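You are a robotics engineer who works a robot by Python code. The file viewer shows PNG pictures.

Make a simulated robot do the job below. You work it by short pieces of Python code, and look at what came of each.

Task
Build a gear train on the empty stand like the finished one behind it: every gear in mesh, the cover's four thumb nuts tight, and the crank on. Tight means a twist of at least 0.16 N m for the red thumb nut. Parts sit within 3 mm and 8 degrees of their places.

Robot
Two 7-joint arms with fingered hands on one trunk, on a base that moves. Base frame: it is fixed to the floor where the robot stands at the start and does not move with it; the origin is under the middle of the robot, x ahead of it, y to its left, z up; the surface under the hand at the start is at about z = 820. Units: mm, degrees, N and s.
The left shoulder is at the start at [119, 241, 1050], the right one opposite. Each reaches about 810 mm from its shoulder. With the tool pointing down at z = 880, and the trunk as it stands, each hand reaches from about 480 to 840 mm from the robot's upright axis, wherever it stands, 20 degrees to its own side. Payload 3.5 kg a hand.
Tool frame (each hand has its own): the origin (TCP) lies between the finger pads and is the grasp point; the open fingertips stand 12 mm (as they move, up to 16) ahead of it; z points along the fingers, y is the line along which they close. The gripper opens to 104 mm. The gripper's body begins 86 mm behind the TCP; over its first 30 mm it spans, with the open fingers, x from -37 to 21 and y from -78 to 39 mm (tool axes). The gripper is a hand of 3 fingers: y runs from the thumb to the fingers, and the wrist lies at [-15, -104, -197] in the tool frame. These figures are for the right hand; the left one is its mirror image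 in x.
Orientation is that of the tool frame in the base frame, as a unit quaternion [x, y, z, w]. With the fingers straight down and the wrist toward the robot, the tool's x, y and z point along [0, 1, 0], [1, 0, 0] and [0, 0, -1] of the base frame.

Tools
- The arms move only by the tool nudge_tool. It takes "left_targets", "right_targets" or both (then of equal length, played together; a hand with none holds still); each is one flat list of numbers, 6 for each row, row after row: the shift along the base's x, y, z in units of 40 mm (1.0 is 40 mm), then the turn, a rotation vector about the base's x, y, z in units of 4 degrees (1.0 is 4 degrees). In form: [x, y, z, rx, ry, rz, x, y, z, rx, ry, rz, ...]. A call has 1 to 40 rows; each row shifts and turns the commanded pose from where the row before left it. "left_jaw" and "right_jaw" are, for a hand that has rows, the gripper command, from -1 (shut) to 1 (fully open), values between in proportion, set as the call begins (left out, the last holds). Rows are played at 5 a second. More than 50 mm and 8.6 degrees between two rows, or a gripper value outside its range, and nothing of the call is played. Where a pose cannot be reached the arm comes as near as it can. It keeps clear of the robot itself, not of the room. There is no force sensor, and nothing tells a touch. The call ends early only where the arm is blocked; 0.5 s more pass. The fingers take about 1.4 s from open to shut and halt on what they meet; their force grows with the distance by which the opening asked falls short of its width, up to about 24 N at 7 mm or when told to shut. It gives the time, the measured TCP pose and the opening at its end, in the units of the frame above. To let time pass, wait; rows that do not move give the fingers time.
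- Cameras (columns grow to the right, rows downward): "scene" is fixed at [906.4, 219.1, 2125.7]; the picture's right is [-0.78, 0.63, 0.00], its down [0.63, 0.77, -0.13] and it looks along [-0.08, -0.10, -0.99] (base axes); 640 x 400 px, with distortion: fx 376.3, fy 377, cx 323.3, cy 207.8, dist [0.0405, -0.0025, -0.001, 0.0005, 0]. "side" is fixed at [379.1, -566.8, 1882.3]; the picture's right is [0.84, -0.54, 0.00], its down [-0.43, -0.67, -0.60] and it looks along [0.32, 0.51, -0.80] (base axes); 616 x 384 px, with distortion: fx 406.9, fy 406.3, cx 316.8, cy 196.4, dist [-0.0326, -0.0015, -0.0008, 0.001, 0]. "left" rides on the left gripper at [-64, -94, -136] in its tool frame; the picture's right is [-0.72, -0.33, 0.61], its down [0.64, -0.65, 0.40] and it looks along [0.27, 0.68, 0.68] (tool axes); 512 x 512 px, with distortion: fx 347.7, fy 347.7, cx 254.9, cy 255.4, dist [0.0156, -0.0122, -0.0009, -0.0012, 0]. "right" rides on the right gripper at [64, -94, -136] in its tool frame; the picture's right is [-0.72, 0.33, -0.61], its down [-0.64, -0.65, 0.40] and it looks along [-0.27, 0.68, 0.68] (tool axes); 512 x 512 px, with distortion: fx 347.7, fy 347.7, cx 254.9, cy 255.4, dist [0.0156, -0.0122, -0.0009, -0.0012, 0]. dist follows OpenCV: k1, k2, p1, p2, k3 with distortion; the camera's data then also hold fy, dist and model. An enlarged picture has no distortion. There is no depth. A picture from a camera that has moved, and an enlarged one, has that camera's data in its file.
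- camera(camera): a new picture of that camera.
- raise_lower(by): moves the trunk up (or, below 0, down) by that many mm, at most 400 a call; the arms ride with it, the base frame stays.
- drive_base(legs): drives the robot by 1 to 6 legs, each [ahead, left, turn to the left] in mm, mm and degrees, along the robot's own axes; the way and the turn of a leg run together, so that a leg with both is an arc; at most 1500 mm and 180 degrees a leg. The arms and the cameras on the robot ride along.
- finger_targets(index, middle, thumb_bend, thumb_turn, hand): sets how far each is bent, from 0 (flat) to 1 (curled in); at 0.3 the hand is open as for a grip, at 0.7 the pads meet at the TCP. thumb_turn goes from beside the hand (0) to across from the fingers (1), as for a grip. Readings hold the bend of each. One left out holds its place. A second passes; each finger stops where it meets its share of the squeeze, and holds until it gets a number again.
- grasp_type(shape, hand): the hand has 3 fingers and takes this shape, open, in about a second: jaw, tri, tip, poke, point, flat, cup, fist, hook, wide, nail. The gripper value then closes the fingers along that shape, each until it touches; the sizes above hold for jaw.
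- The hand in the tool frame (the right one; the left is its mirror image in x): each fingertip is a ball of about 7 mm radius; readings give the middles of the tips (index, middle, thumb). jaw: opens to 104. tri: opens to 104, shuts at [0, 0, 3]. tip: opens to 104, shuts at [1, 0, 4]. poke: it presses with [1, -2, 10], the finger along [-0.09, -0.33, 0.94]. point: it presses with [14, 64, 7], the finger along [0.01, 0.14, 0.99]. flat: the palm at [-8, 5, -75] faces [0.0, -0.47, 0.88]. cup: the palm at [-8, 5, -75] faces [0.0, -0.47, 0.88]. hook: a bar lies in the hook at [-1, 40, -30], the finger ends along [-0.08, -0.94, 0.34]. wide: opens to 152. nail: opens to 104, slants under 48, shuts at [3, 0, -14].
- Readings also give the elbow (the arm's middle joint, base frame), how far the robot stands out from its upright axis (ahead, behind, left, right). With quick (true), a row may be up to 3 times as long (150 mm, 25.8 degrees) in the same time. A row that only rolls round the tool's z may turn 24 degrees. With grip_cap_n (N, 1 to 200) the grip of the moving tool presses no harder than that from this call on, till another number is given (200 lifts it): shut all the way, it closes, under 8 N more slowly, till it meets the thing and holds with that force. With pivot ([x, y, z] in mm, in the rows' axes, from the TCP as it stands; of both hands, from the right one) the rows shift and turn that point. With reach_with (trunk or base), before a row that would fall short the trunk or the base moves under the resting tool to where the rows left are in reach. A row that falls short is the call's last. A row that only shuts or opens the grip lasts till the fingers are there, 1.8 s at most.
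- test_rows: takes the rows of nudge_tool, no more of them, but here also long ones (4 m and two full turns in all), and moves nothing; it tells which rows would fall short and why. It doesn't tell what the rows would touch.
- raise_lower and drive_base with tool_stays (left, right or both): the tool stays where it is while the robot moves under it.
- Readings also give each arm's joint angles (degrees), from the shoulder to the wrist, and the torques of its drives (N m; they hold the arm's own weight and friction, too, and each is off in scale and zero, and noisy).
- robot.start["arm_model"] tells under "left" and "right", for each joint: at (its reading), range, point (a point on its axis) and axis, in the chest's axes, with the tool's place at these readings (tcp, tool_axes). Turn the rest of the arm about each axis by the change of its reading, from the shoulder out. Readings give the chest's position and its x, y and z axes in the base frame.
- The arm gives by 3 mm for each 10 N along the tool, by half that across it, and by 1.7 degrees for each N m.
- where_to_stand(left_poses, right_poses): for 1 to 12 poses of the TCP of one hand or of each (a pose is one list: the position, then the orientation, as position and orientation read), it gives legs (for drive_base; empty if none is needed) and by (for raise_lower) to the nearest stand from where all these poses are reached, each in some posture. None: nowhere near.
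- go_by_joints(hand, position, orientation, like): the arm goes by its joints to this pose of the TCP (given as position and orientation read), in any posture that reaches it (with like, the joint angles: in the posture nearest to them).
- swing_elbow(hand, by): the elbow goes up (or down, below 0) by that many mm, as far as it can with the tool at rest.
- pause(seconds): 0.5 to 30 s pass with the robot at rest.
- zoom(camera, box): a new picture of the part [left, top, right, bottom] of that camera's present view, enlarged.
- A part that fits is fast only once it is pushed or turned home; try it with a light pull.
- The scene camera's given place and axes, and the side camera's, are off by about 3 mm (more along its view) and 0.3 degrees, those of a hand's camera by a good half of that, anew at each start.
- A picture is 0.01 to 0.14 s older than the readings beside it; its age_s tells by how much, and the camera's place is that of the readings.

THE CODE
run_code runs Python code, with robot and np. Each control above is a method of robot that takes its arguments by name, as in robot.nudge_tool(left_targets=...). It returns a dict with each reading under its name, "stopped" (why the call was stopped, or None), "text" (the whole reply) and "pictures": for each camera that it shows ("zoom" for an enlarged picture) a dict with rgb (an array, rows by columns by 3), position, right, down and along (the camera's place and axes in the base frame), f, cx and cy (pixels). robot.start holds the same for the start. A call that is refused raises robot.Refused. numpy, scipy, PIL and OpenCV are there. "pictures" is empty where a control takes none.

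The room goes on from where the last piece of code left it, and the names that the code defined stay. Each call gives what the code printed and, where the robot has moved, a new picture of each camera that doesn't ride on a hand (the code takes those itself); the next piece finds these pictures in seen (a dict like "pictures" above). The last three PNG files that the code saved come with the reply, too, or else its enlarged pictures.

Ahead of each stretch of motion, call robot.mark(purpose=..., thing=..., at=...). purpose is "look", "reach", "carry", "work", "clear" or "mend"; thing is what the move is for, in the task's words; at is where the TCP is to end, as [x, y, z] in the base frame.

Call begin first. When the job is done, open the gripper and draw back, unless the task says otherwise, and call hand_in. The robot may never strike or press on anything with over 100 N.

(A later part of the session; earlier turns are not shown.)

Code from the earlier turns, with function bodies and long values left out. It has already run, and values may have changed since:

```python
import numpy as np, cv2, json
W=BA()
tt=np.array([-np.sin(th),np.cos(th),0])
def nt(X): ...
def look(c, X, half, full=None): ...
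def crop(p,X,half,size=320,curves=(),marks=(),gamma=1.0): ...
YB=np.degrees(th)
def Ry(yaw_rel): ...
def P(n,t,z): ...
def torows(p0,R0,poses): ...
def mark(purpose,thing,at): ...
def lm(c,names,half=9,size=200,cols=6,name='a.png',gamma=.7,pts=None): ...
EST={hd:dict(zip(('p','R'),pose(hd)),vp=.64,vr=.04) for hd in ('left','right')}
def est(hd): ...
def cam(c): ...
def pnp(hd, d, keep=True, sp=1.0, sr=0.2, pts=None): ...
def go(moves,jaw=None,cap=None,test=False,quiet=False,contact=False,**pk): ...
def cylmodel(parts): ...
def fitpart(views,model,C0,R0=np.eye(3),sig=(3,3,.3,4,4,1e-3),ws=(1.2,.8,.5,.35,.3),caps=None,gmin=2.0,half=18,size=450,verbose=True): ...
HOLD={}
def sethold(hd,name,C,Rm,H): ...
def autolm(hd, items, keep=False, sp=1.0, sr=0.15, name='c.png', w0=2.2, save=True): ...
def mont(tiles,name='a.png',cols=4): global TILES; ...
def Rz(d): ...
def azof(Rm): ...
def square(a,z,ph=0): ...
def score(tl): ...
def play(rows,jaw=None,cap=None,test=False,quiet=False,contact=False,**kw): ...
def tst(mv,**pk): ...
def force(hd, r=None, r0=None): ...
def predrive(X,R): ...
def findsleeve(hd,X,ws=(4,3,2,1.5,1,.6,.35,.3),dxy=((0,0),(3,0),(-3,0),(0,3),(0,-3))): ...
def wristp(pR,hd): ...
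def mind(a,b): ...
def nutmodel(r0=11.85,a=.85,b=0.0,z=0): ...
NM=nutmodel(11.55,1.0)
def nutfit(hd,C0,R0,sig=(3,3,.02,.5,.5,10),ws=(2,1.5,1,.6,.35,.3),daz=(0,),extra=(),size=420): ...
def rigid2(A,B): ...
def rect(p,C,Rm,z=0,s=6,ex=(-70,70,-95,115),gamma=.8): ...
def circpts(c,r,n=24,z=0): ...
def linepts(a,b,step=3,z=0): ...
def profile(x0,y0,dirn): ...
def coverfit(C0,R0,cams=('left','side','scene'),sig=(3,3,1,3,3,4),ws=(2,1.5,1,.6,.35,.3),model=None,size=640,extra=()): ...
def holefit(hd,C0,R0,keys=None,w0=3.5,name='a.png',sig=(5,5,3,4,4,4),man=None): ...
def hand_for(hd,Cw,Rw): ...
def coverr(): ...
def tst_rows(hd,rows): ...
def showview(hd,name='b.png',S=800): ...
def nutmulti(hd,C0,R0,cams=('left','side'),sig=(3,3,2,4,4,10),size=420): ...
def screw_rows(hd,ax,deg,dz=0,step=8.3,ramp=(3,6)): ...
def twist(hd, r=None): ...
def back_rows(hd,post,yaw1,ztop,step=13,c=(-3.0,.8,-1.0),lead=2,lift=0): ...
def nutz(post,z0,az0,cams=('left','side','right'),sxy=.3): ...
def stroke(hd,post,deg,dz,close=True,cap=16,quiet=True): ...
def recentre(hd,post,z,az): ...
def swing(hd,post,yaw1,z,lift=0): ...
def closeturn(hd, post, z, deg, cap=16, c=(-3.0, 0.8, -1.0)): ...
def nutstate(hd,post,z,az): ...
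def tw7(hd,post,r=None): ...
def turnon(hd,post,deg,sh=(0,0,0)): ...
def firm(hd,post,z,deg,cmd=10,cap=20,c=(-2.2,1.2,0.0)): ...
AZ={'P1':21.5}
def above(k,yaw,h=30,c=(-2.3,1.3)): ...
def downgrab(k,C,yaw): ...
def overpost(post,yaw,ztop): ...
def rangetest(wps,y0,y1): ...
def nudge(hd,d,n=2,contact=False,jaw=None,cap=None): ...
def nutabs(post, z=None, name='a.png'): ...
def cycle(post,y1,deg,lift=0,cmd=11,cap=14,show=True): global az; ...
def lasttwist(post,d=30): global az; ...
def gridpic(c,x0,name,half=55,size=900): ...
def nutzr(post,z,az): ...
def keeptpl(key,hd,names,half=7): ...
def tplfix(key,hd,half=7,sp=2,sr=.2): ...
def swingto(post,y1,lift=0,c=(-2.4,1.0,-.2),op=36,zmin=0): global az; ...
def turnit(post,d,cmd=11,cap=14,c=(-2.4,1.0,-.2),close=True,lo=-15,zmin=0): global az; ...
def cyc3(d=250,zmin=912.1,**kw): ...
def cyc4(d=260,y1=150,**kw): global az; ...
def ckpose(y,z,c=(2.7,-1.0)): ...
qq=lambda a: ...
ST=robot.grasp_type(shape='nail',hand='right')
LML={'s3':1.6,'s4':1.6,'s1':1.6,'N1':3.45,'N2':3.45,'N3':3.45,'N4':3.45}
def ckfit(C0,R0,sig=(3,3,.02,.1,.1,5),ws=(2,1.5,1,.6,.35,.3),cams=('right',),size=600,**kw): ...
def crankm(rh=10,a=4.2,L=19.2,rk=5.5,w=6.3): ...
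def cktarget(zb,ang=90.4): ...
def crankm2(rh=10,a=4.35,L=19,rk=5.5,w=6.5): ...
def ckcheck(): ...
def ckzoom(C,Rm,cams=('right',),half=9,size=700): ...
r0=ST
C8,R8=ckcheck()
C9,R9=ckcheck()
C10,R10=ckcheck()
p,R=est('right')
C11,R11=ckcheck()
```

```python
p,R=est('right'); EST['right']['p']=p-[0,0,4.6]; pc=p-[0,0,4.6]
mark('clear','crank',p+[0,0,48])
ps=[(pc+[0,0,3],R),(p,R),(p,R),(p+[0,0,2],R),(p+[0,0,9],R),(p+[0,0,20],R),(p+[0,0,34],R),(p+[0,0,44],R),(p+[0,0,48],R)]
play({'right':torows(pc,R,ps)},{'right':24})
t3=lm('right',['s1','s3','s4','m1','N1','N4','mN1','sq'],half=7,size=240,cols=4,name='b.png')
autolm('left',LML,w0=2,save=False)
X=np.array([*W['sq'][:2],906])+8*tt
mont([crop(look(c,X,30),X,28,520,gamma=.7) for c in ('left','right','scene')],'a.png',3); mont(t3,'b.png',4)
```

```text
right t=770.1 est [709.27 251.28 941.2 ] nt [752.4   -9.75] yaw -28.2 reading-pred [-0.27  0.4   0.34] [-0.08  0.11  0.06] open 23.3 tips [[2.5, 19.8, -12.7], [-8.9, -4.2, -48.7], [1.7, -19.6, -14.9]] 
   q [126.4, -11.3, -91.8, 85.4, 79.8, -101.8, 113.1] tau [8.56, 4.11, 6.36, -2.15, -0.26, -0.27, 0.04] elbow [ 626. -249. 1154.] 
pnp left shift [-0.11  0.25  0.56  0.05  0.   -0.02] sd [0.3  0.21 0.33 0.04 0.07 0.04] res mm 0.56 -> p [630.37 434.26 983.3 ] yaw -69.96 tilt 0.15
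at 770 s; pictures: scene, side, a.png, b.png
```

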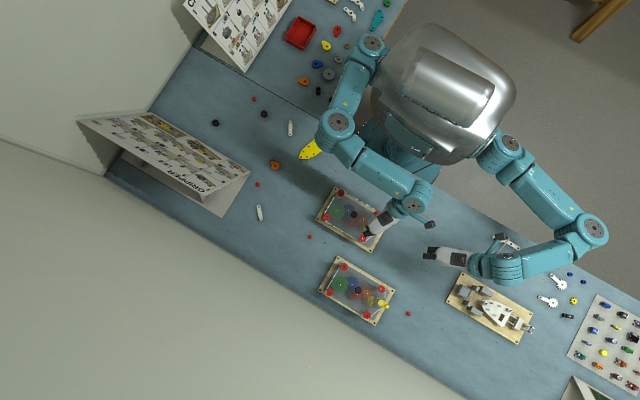

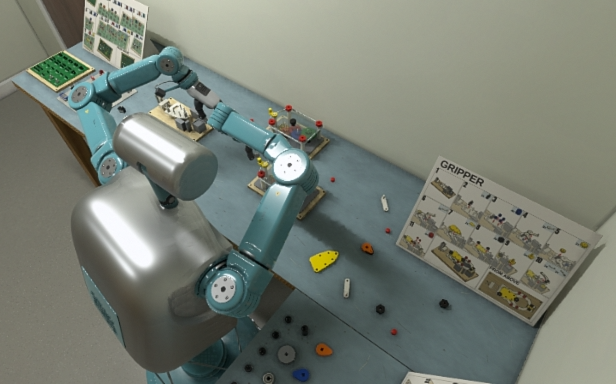

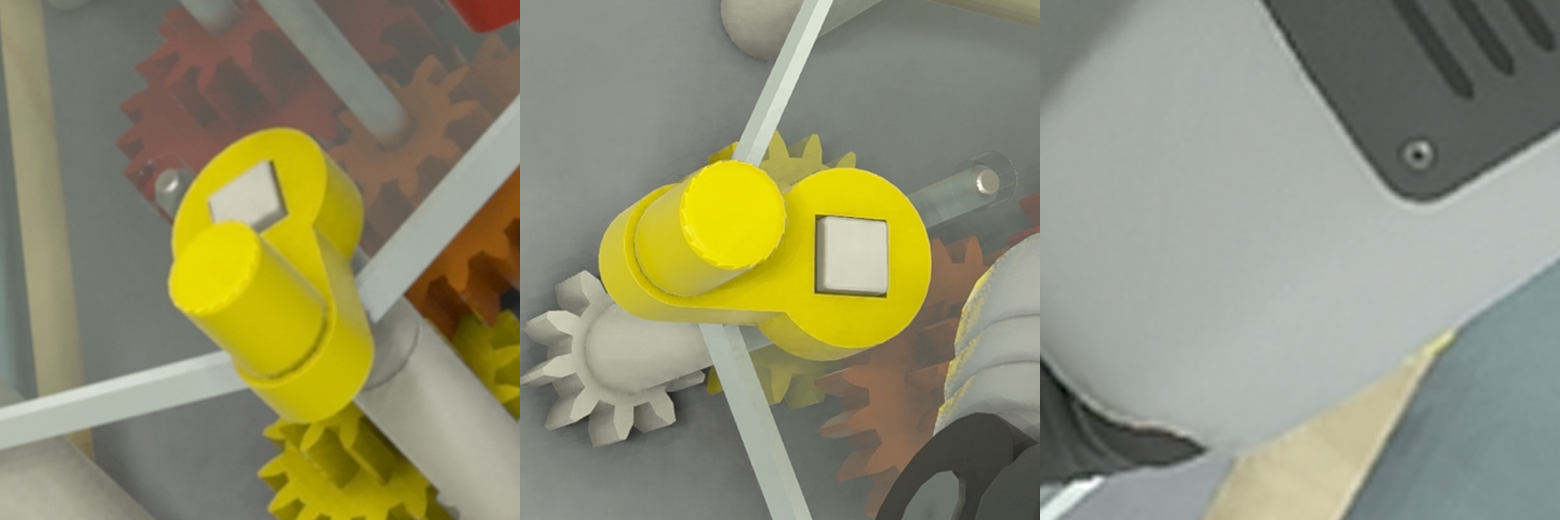

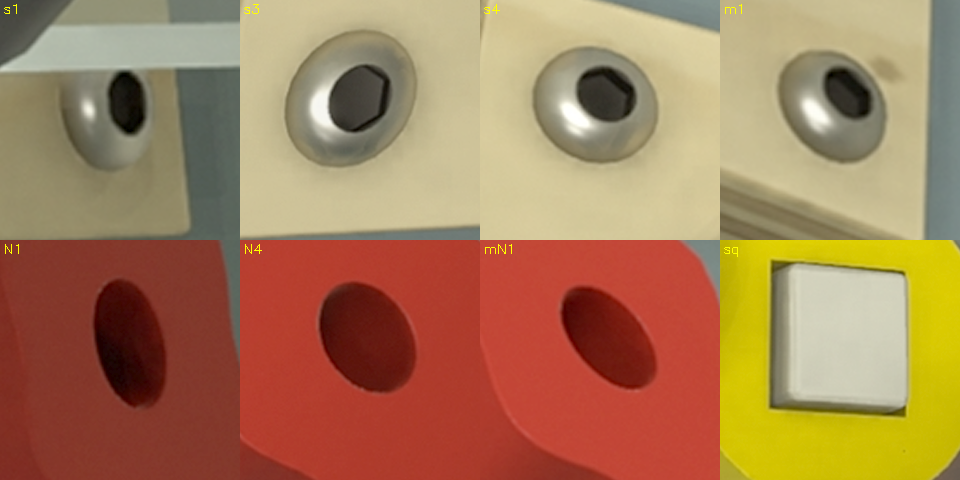

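```python
pnp('right',{'s1':(127,103),'s3':(359,97),'s4':(606,93),'m1':(849,93),'N1':(130,343),'N4':(368,337),'mN1':(609,337)},keep=False,sp=3,sr=.3)
C,Rm,tl=ckfit(np.array([*W['sq'][:2],906]),Rz(YB+91),sig=(2,2,2,3,3,4),cams=('right','left'),ws=(1.5,1,.6,.35,.25),caps=[]); print('crank',nt(C),'tilt',np.degrees(np.arccos(Rm[2,2])))
Cs,Rs,ts=fitpart([look(c,W['sq'],12) for c in ('left','right')],cylmodel([square(3.95,0)]),W['sq'],Rz(YB+.4),sig=(1,1,2,.1,.1,10),ws=(.8,.5,.35,.25),half=10,size=600,gmin=.6,caps=[]); print('square',nt(Cs),azof(Rs)-YB)
X=P(765,-45,858)
mont([crop(look(c,X,62),X,60,800,gamma=.7) for c in ('left','right')],'b.png',2)
X=P(765,-120,872)
mont([crop(look(c,X,62),X,60,800,gamma=.7) for c in ('left','right')],'c.png',2)
mont(tl,'a.png',2)
```

```text
pnp right shift [-0.87 -0.74 -1.04 -0.    0.04  0.09] sd [0.12 0.1  0.14 0.05 0.06 0.03] res mm 0.21 -> p [708.41 250.54 940.16] yaw -28.11 tilt 2.93
fit C [709.41 255.01 906.21] shift [ 0.34 -0.19  0.21] rot [-3.28 -1.11  2.1 ] axis [-0.02  0.06  1.  ] sd [0.14 0.12 0.21 0.45 0.62 0.31] inliers [(116, 147, 0.065), (73, 147, 0.082)]
  in tool [ 5.44  1.88 33.77] angle 93.1 axis in tool [ 0.03 -0.07 -1.  ]
crank [753.83  -6.29 906.21] tilt 3.4645538452431413
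fit C [709.17 255.03 907.64] shift [ 0.1  -0.17  0.29] rot [0.  0.  2.9] axis [ 0. -0.  1.] sd [0.33 0.3  0.6  0.1  0.1  2.39] inliers [(12, 24, 0.089), (21, 24, 0.039)]
square [753.6   -6.19 907.64] 3.296314798725536
at 770 s; pictures: b.png, c.png, a.png
```

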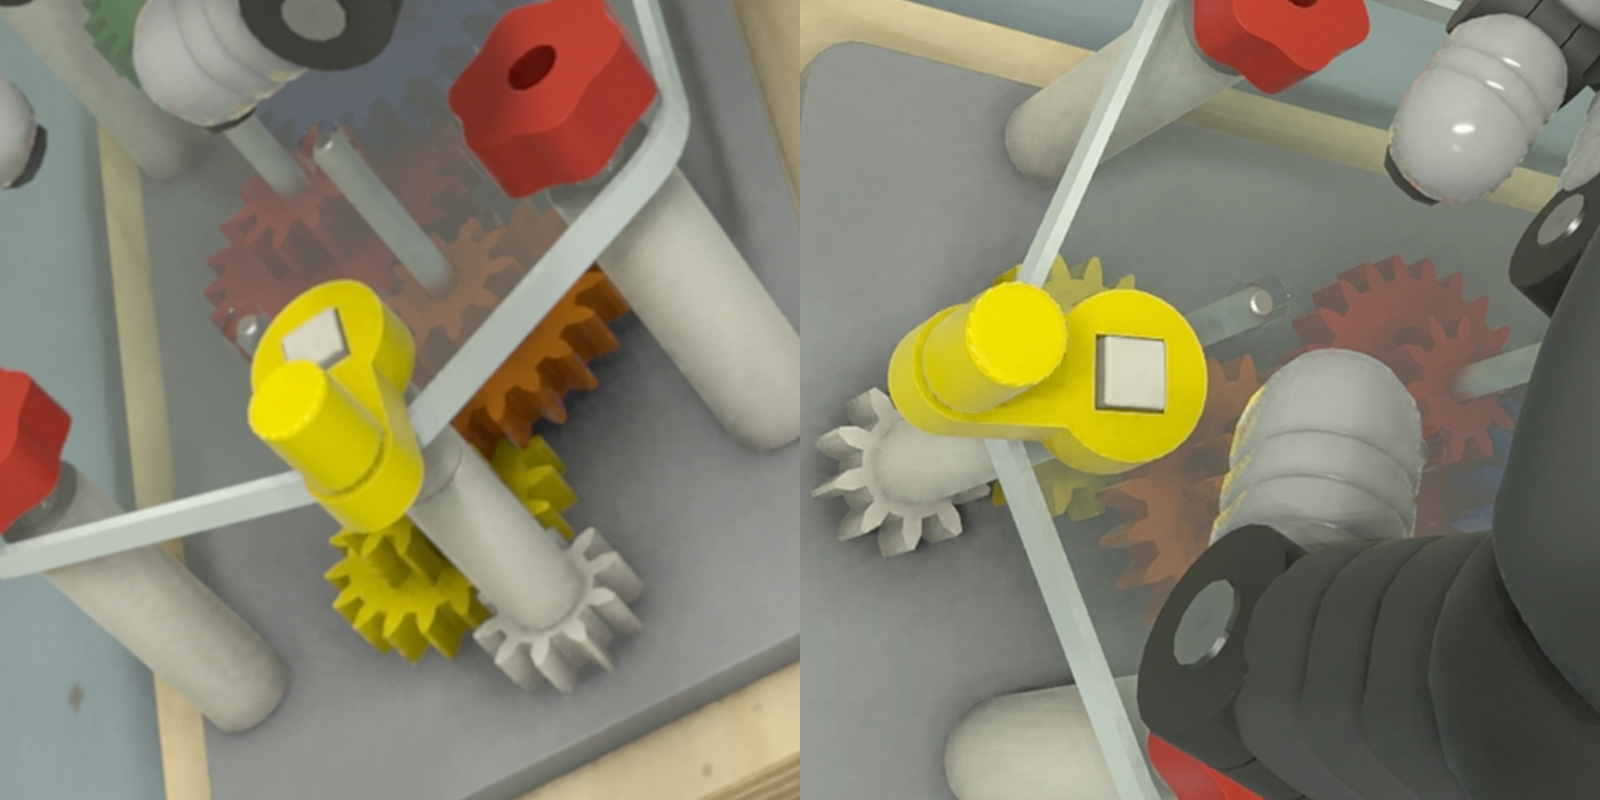

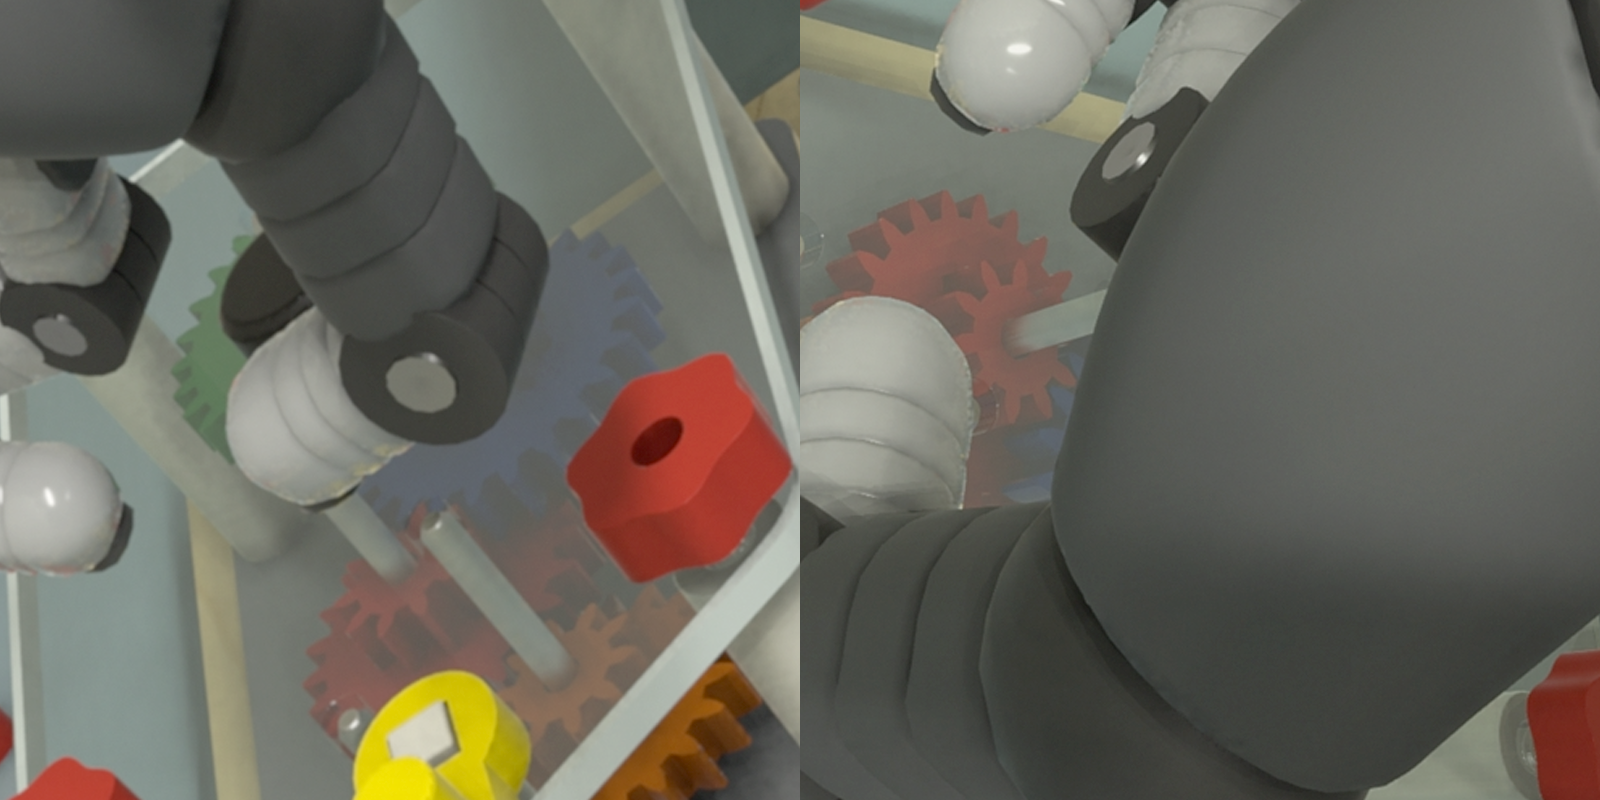

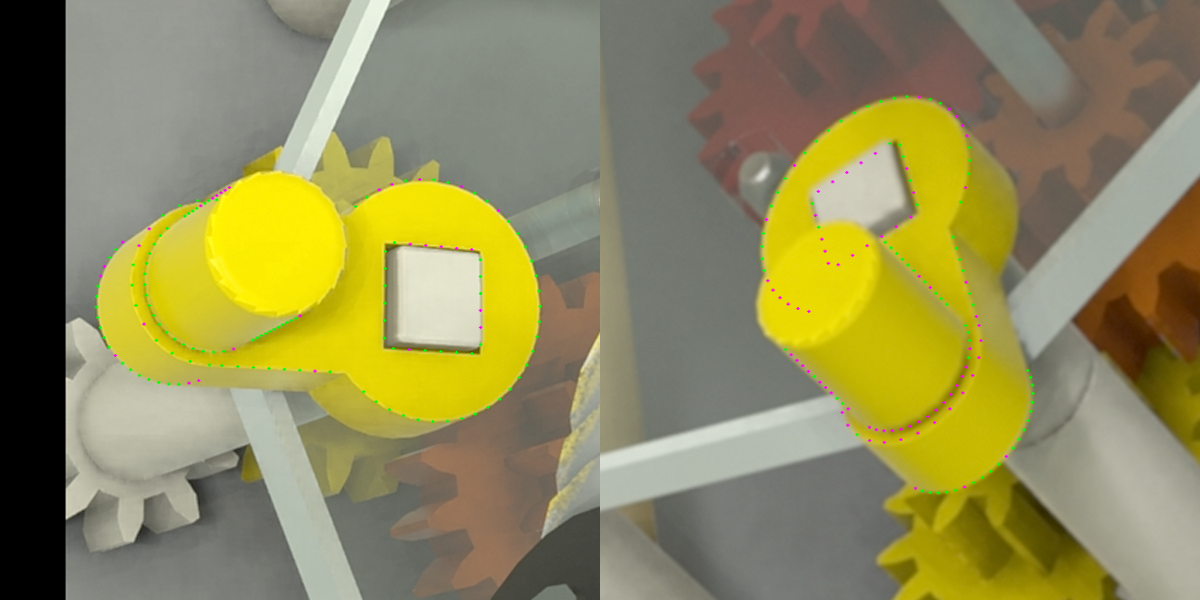

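```python
p,R=est('right'); pl,Rl=est('left')
mv={'right':[(p+[0,0,28],R),(P(690,-150,995),Ry(-5)),(P(650,-270,1000),Ry(10))],'left':[(P(690,250,1010),Ry(-55))]}
print(tst(mv))
mark('clear','crank',P(650,-270,1000))
go(mv,{'right':104,'left':104},quiet=True)
print(ST['right_grip_width'],ST['left_grip_width'],nt(np.array(ST['right_position'])),nt(np.array(ST['left_position'])),ST['stopped'])
Xo=P(762,-88,872); Xm=P(962,42,872)
mont([crop(look(c,X,125),X,120,760,gamma=.75) for c in ('scene',) for X in (Xo,Xm)],'a.png',2)
mont([crop(look(c,X,125),X,120,760,gamma=.75) for c in ('side',) for X in (Xo,Xm)],'b.png',2)
```

```text
ok
96.6 99.1 [ 650.99 -270.86 1002.9 ] [ 689.09  249.62 1011.9 ] None
at 775 s; pictures: scene, side, a.png, b.png
```

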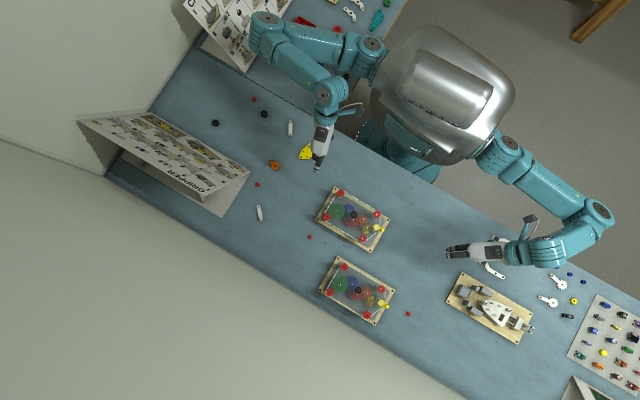

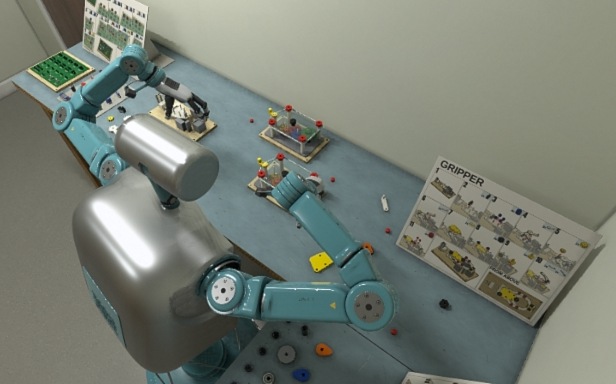

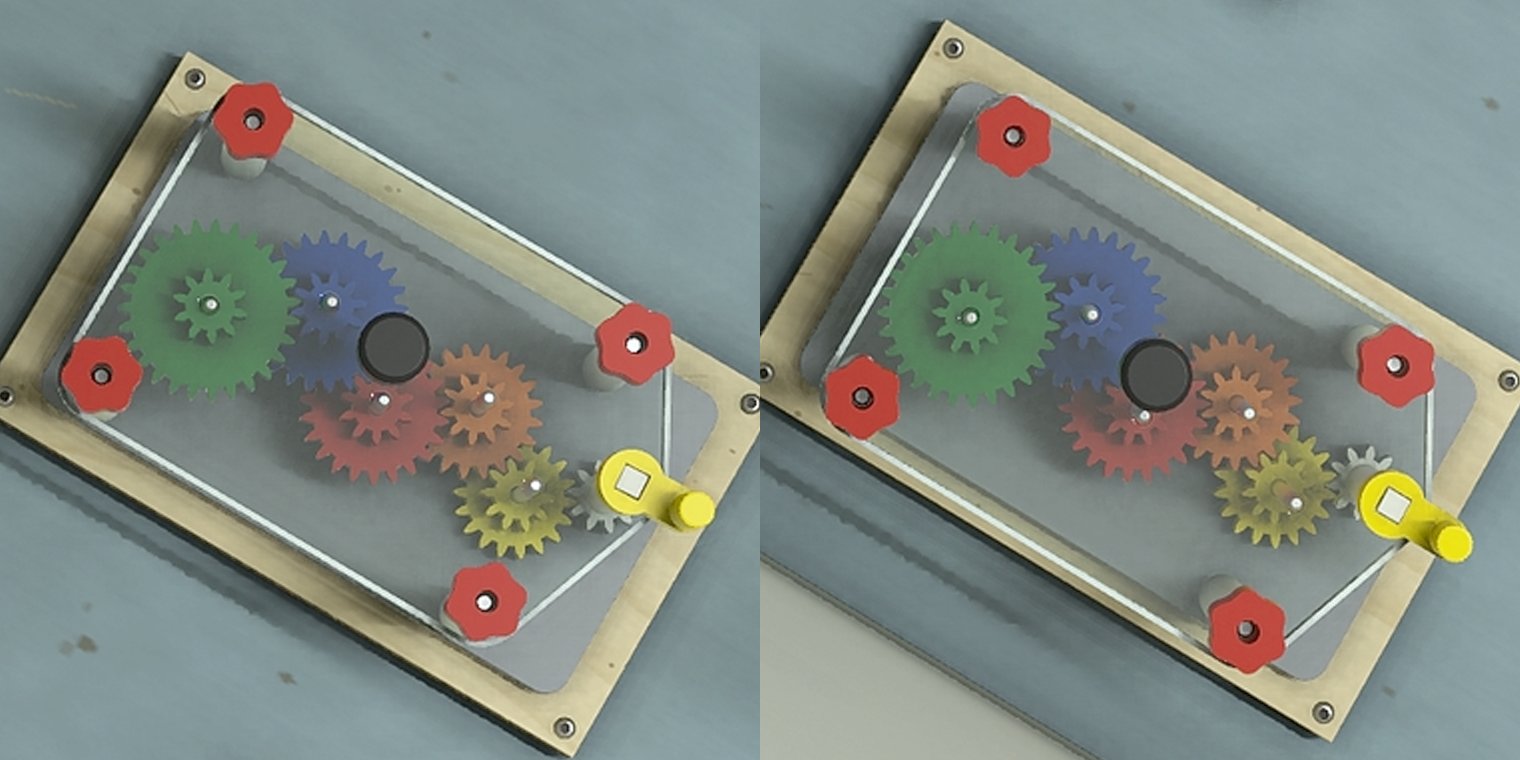

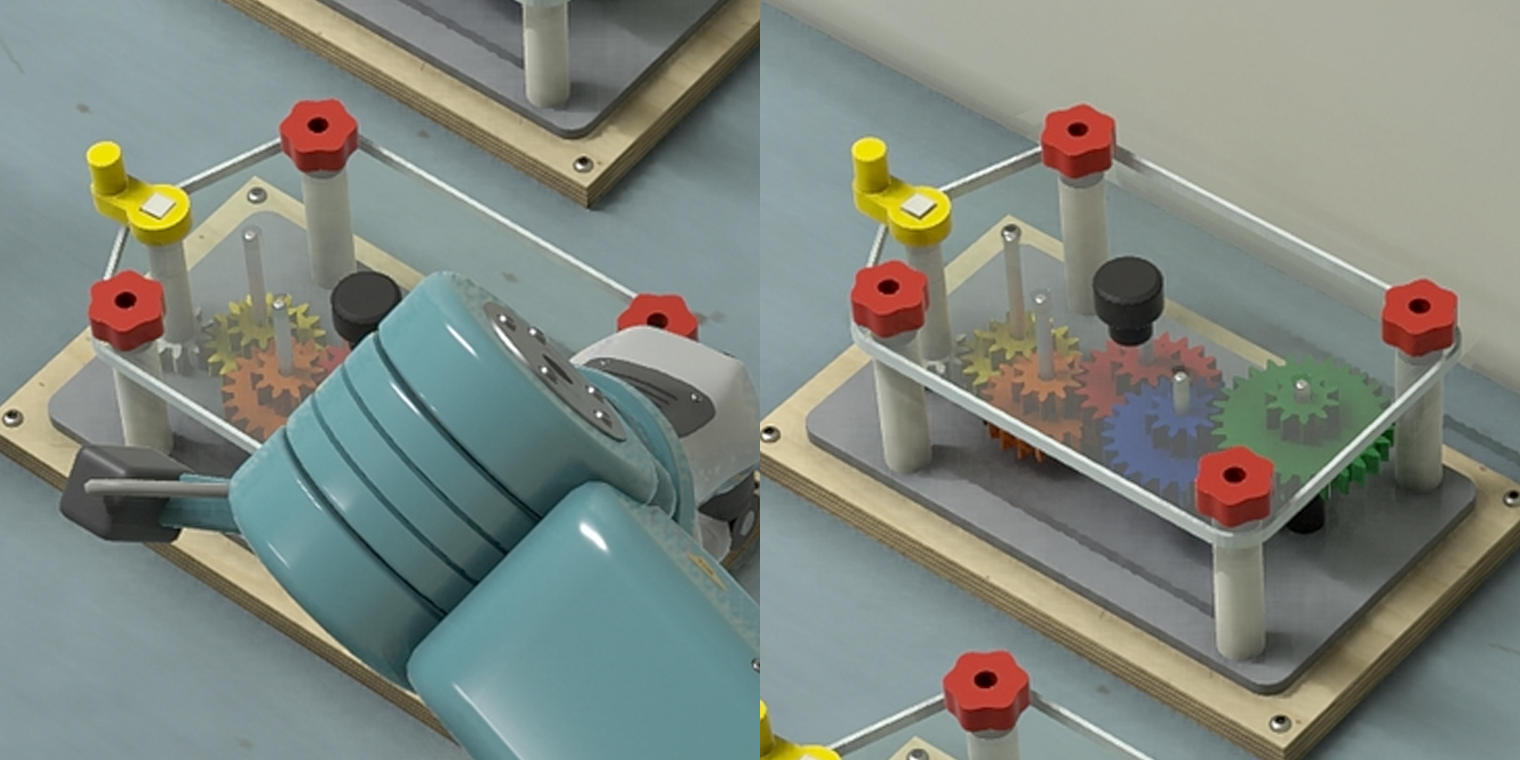

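```python
for k in ('P1','P2','P3','P4'):
    X=np.array([*W[k][:2],909.5]); res=[]; vs=[look('scene',X,20)]
    for a in (0,15,30,45):
        C,Rm,tl=fitpart(vs,NM,X,Rz(a),sig=(1,1,.05,.1,.1,10),ws=(1.5,1,.6,.35,.3),half=18,size=300,gmin=1.2,verbose=False,caps=[]); res.append((score(tl),azof(Rm)%60))
    print(k,'az now %.1f'%max(res)[1],'when tightened %.1f'%(AZ[k]%60))
from PIL import Image
rows_=[]
for c in ('scene','side'):
    a=robot.start['pictures'][c]['rgb']; b=cam(c)['rgb']
    rows_.append(np.hstack([cv2.resize(x,(900,562),interpolation=cv2.INTER_CUBIC) for x in (a,b)]))
Image.fromarray(np.vstack(rows_).astype(np.uint8)).save('a.png')
```

```text
P1 az now 22.8 when tightened 21.5
P2 az now 25.2 when tightened 23.4
P3 az now 57.8 when tightened 56.3
P4 az now 31.1 when tightened 30.9
at 780 s; pictures: a.png
```

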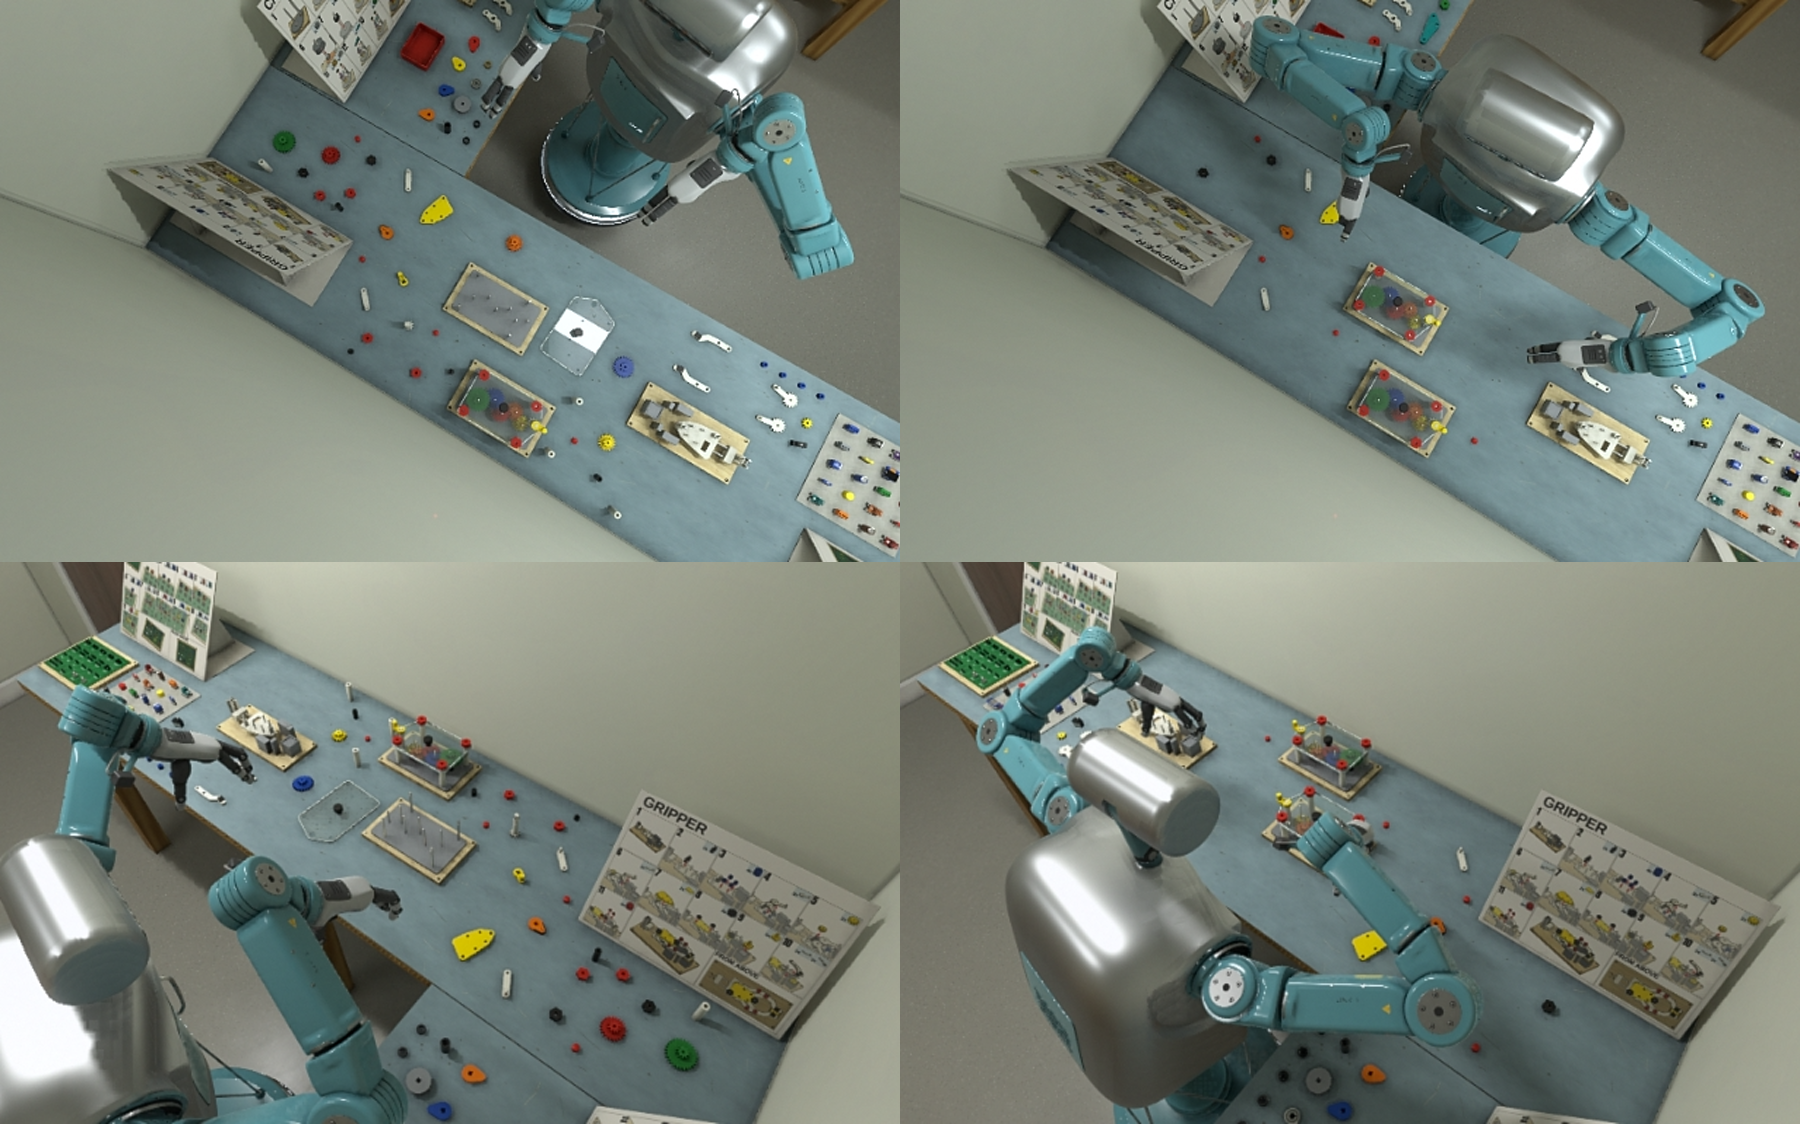

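Request:
hand_in()

```text
Handed in.
```

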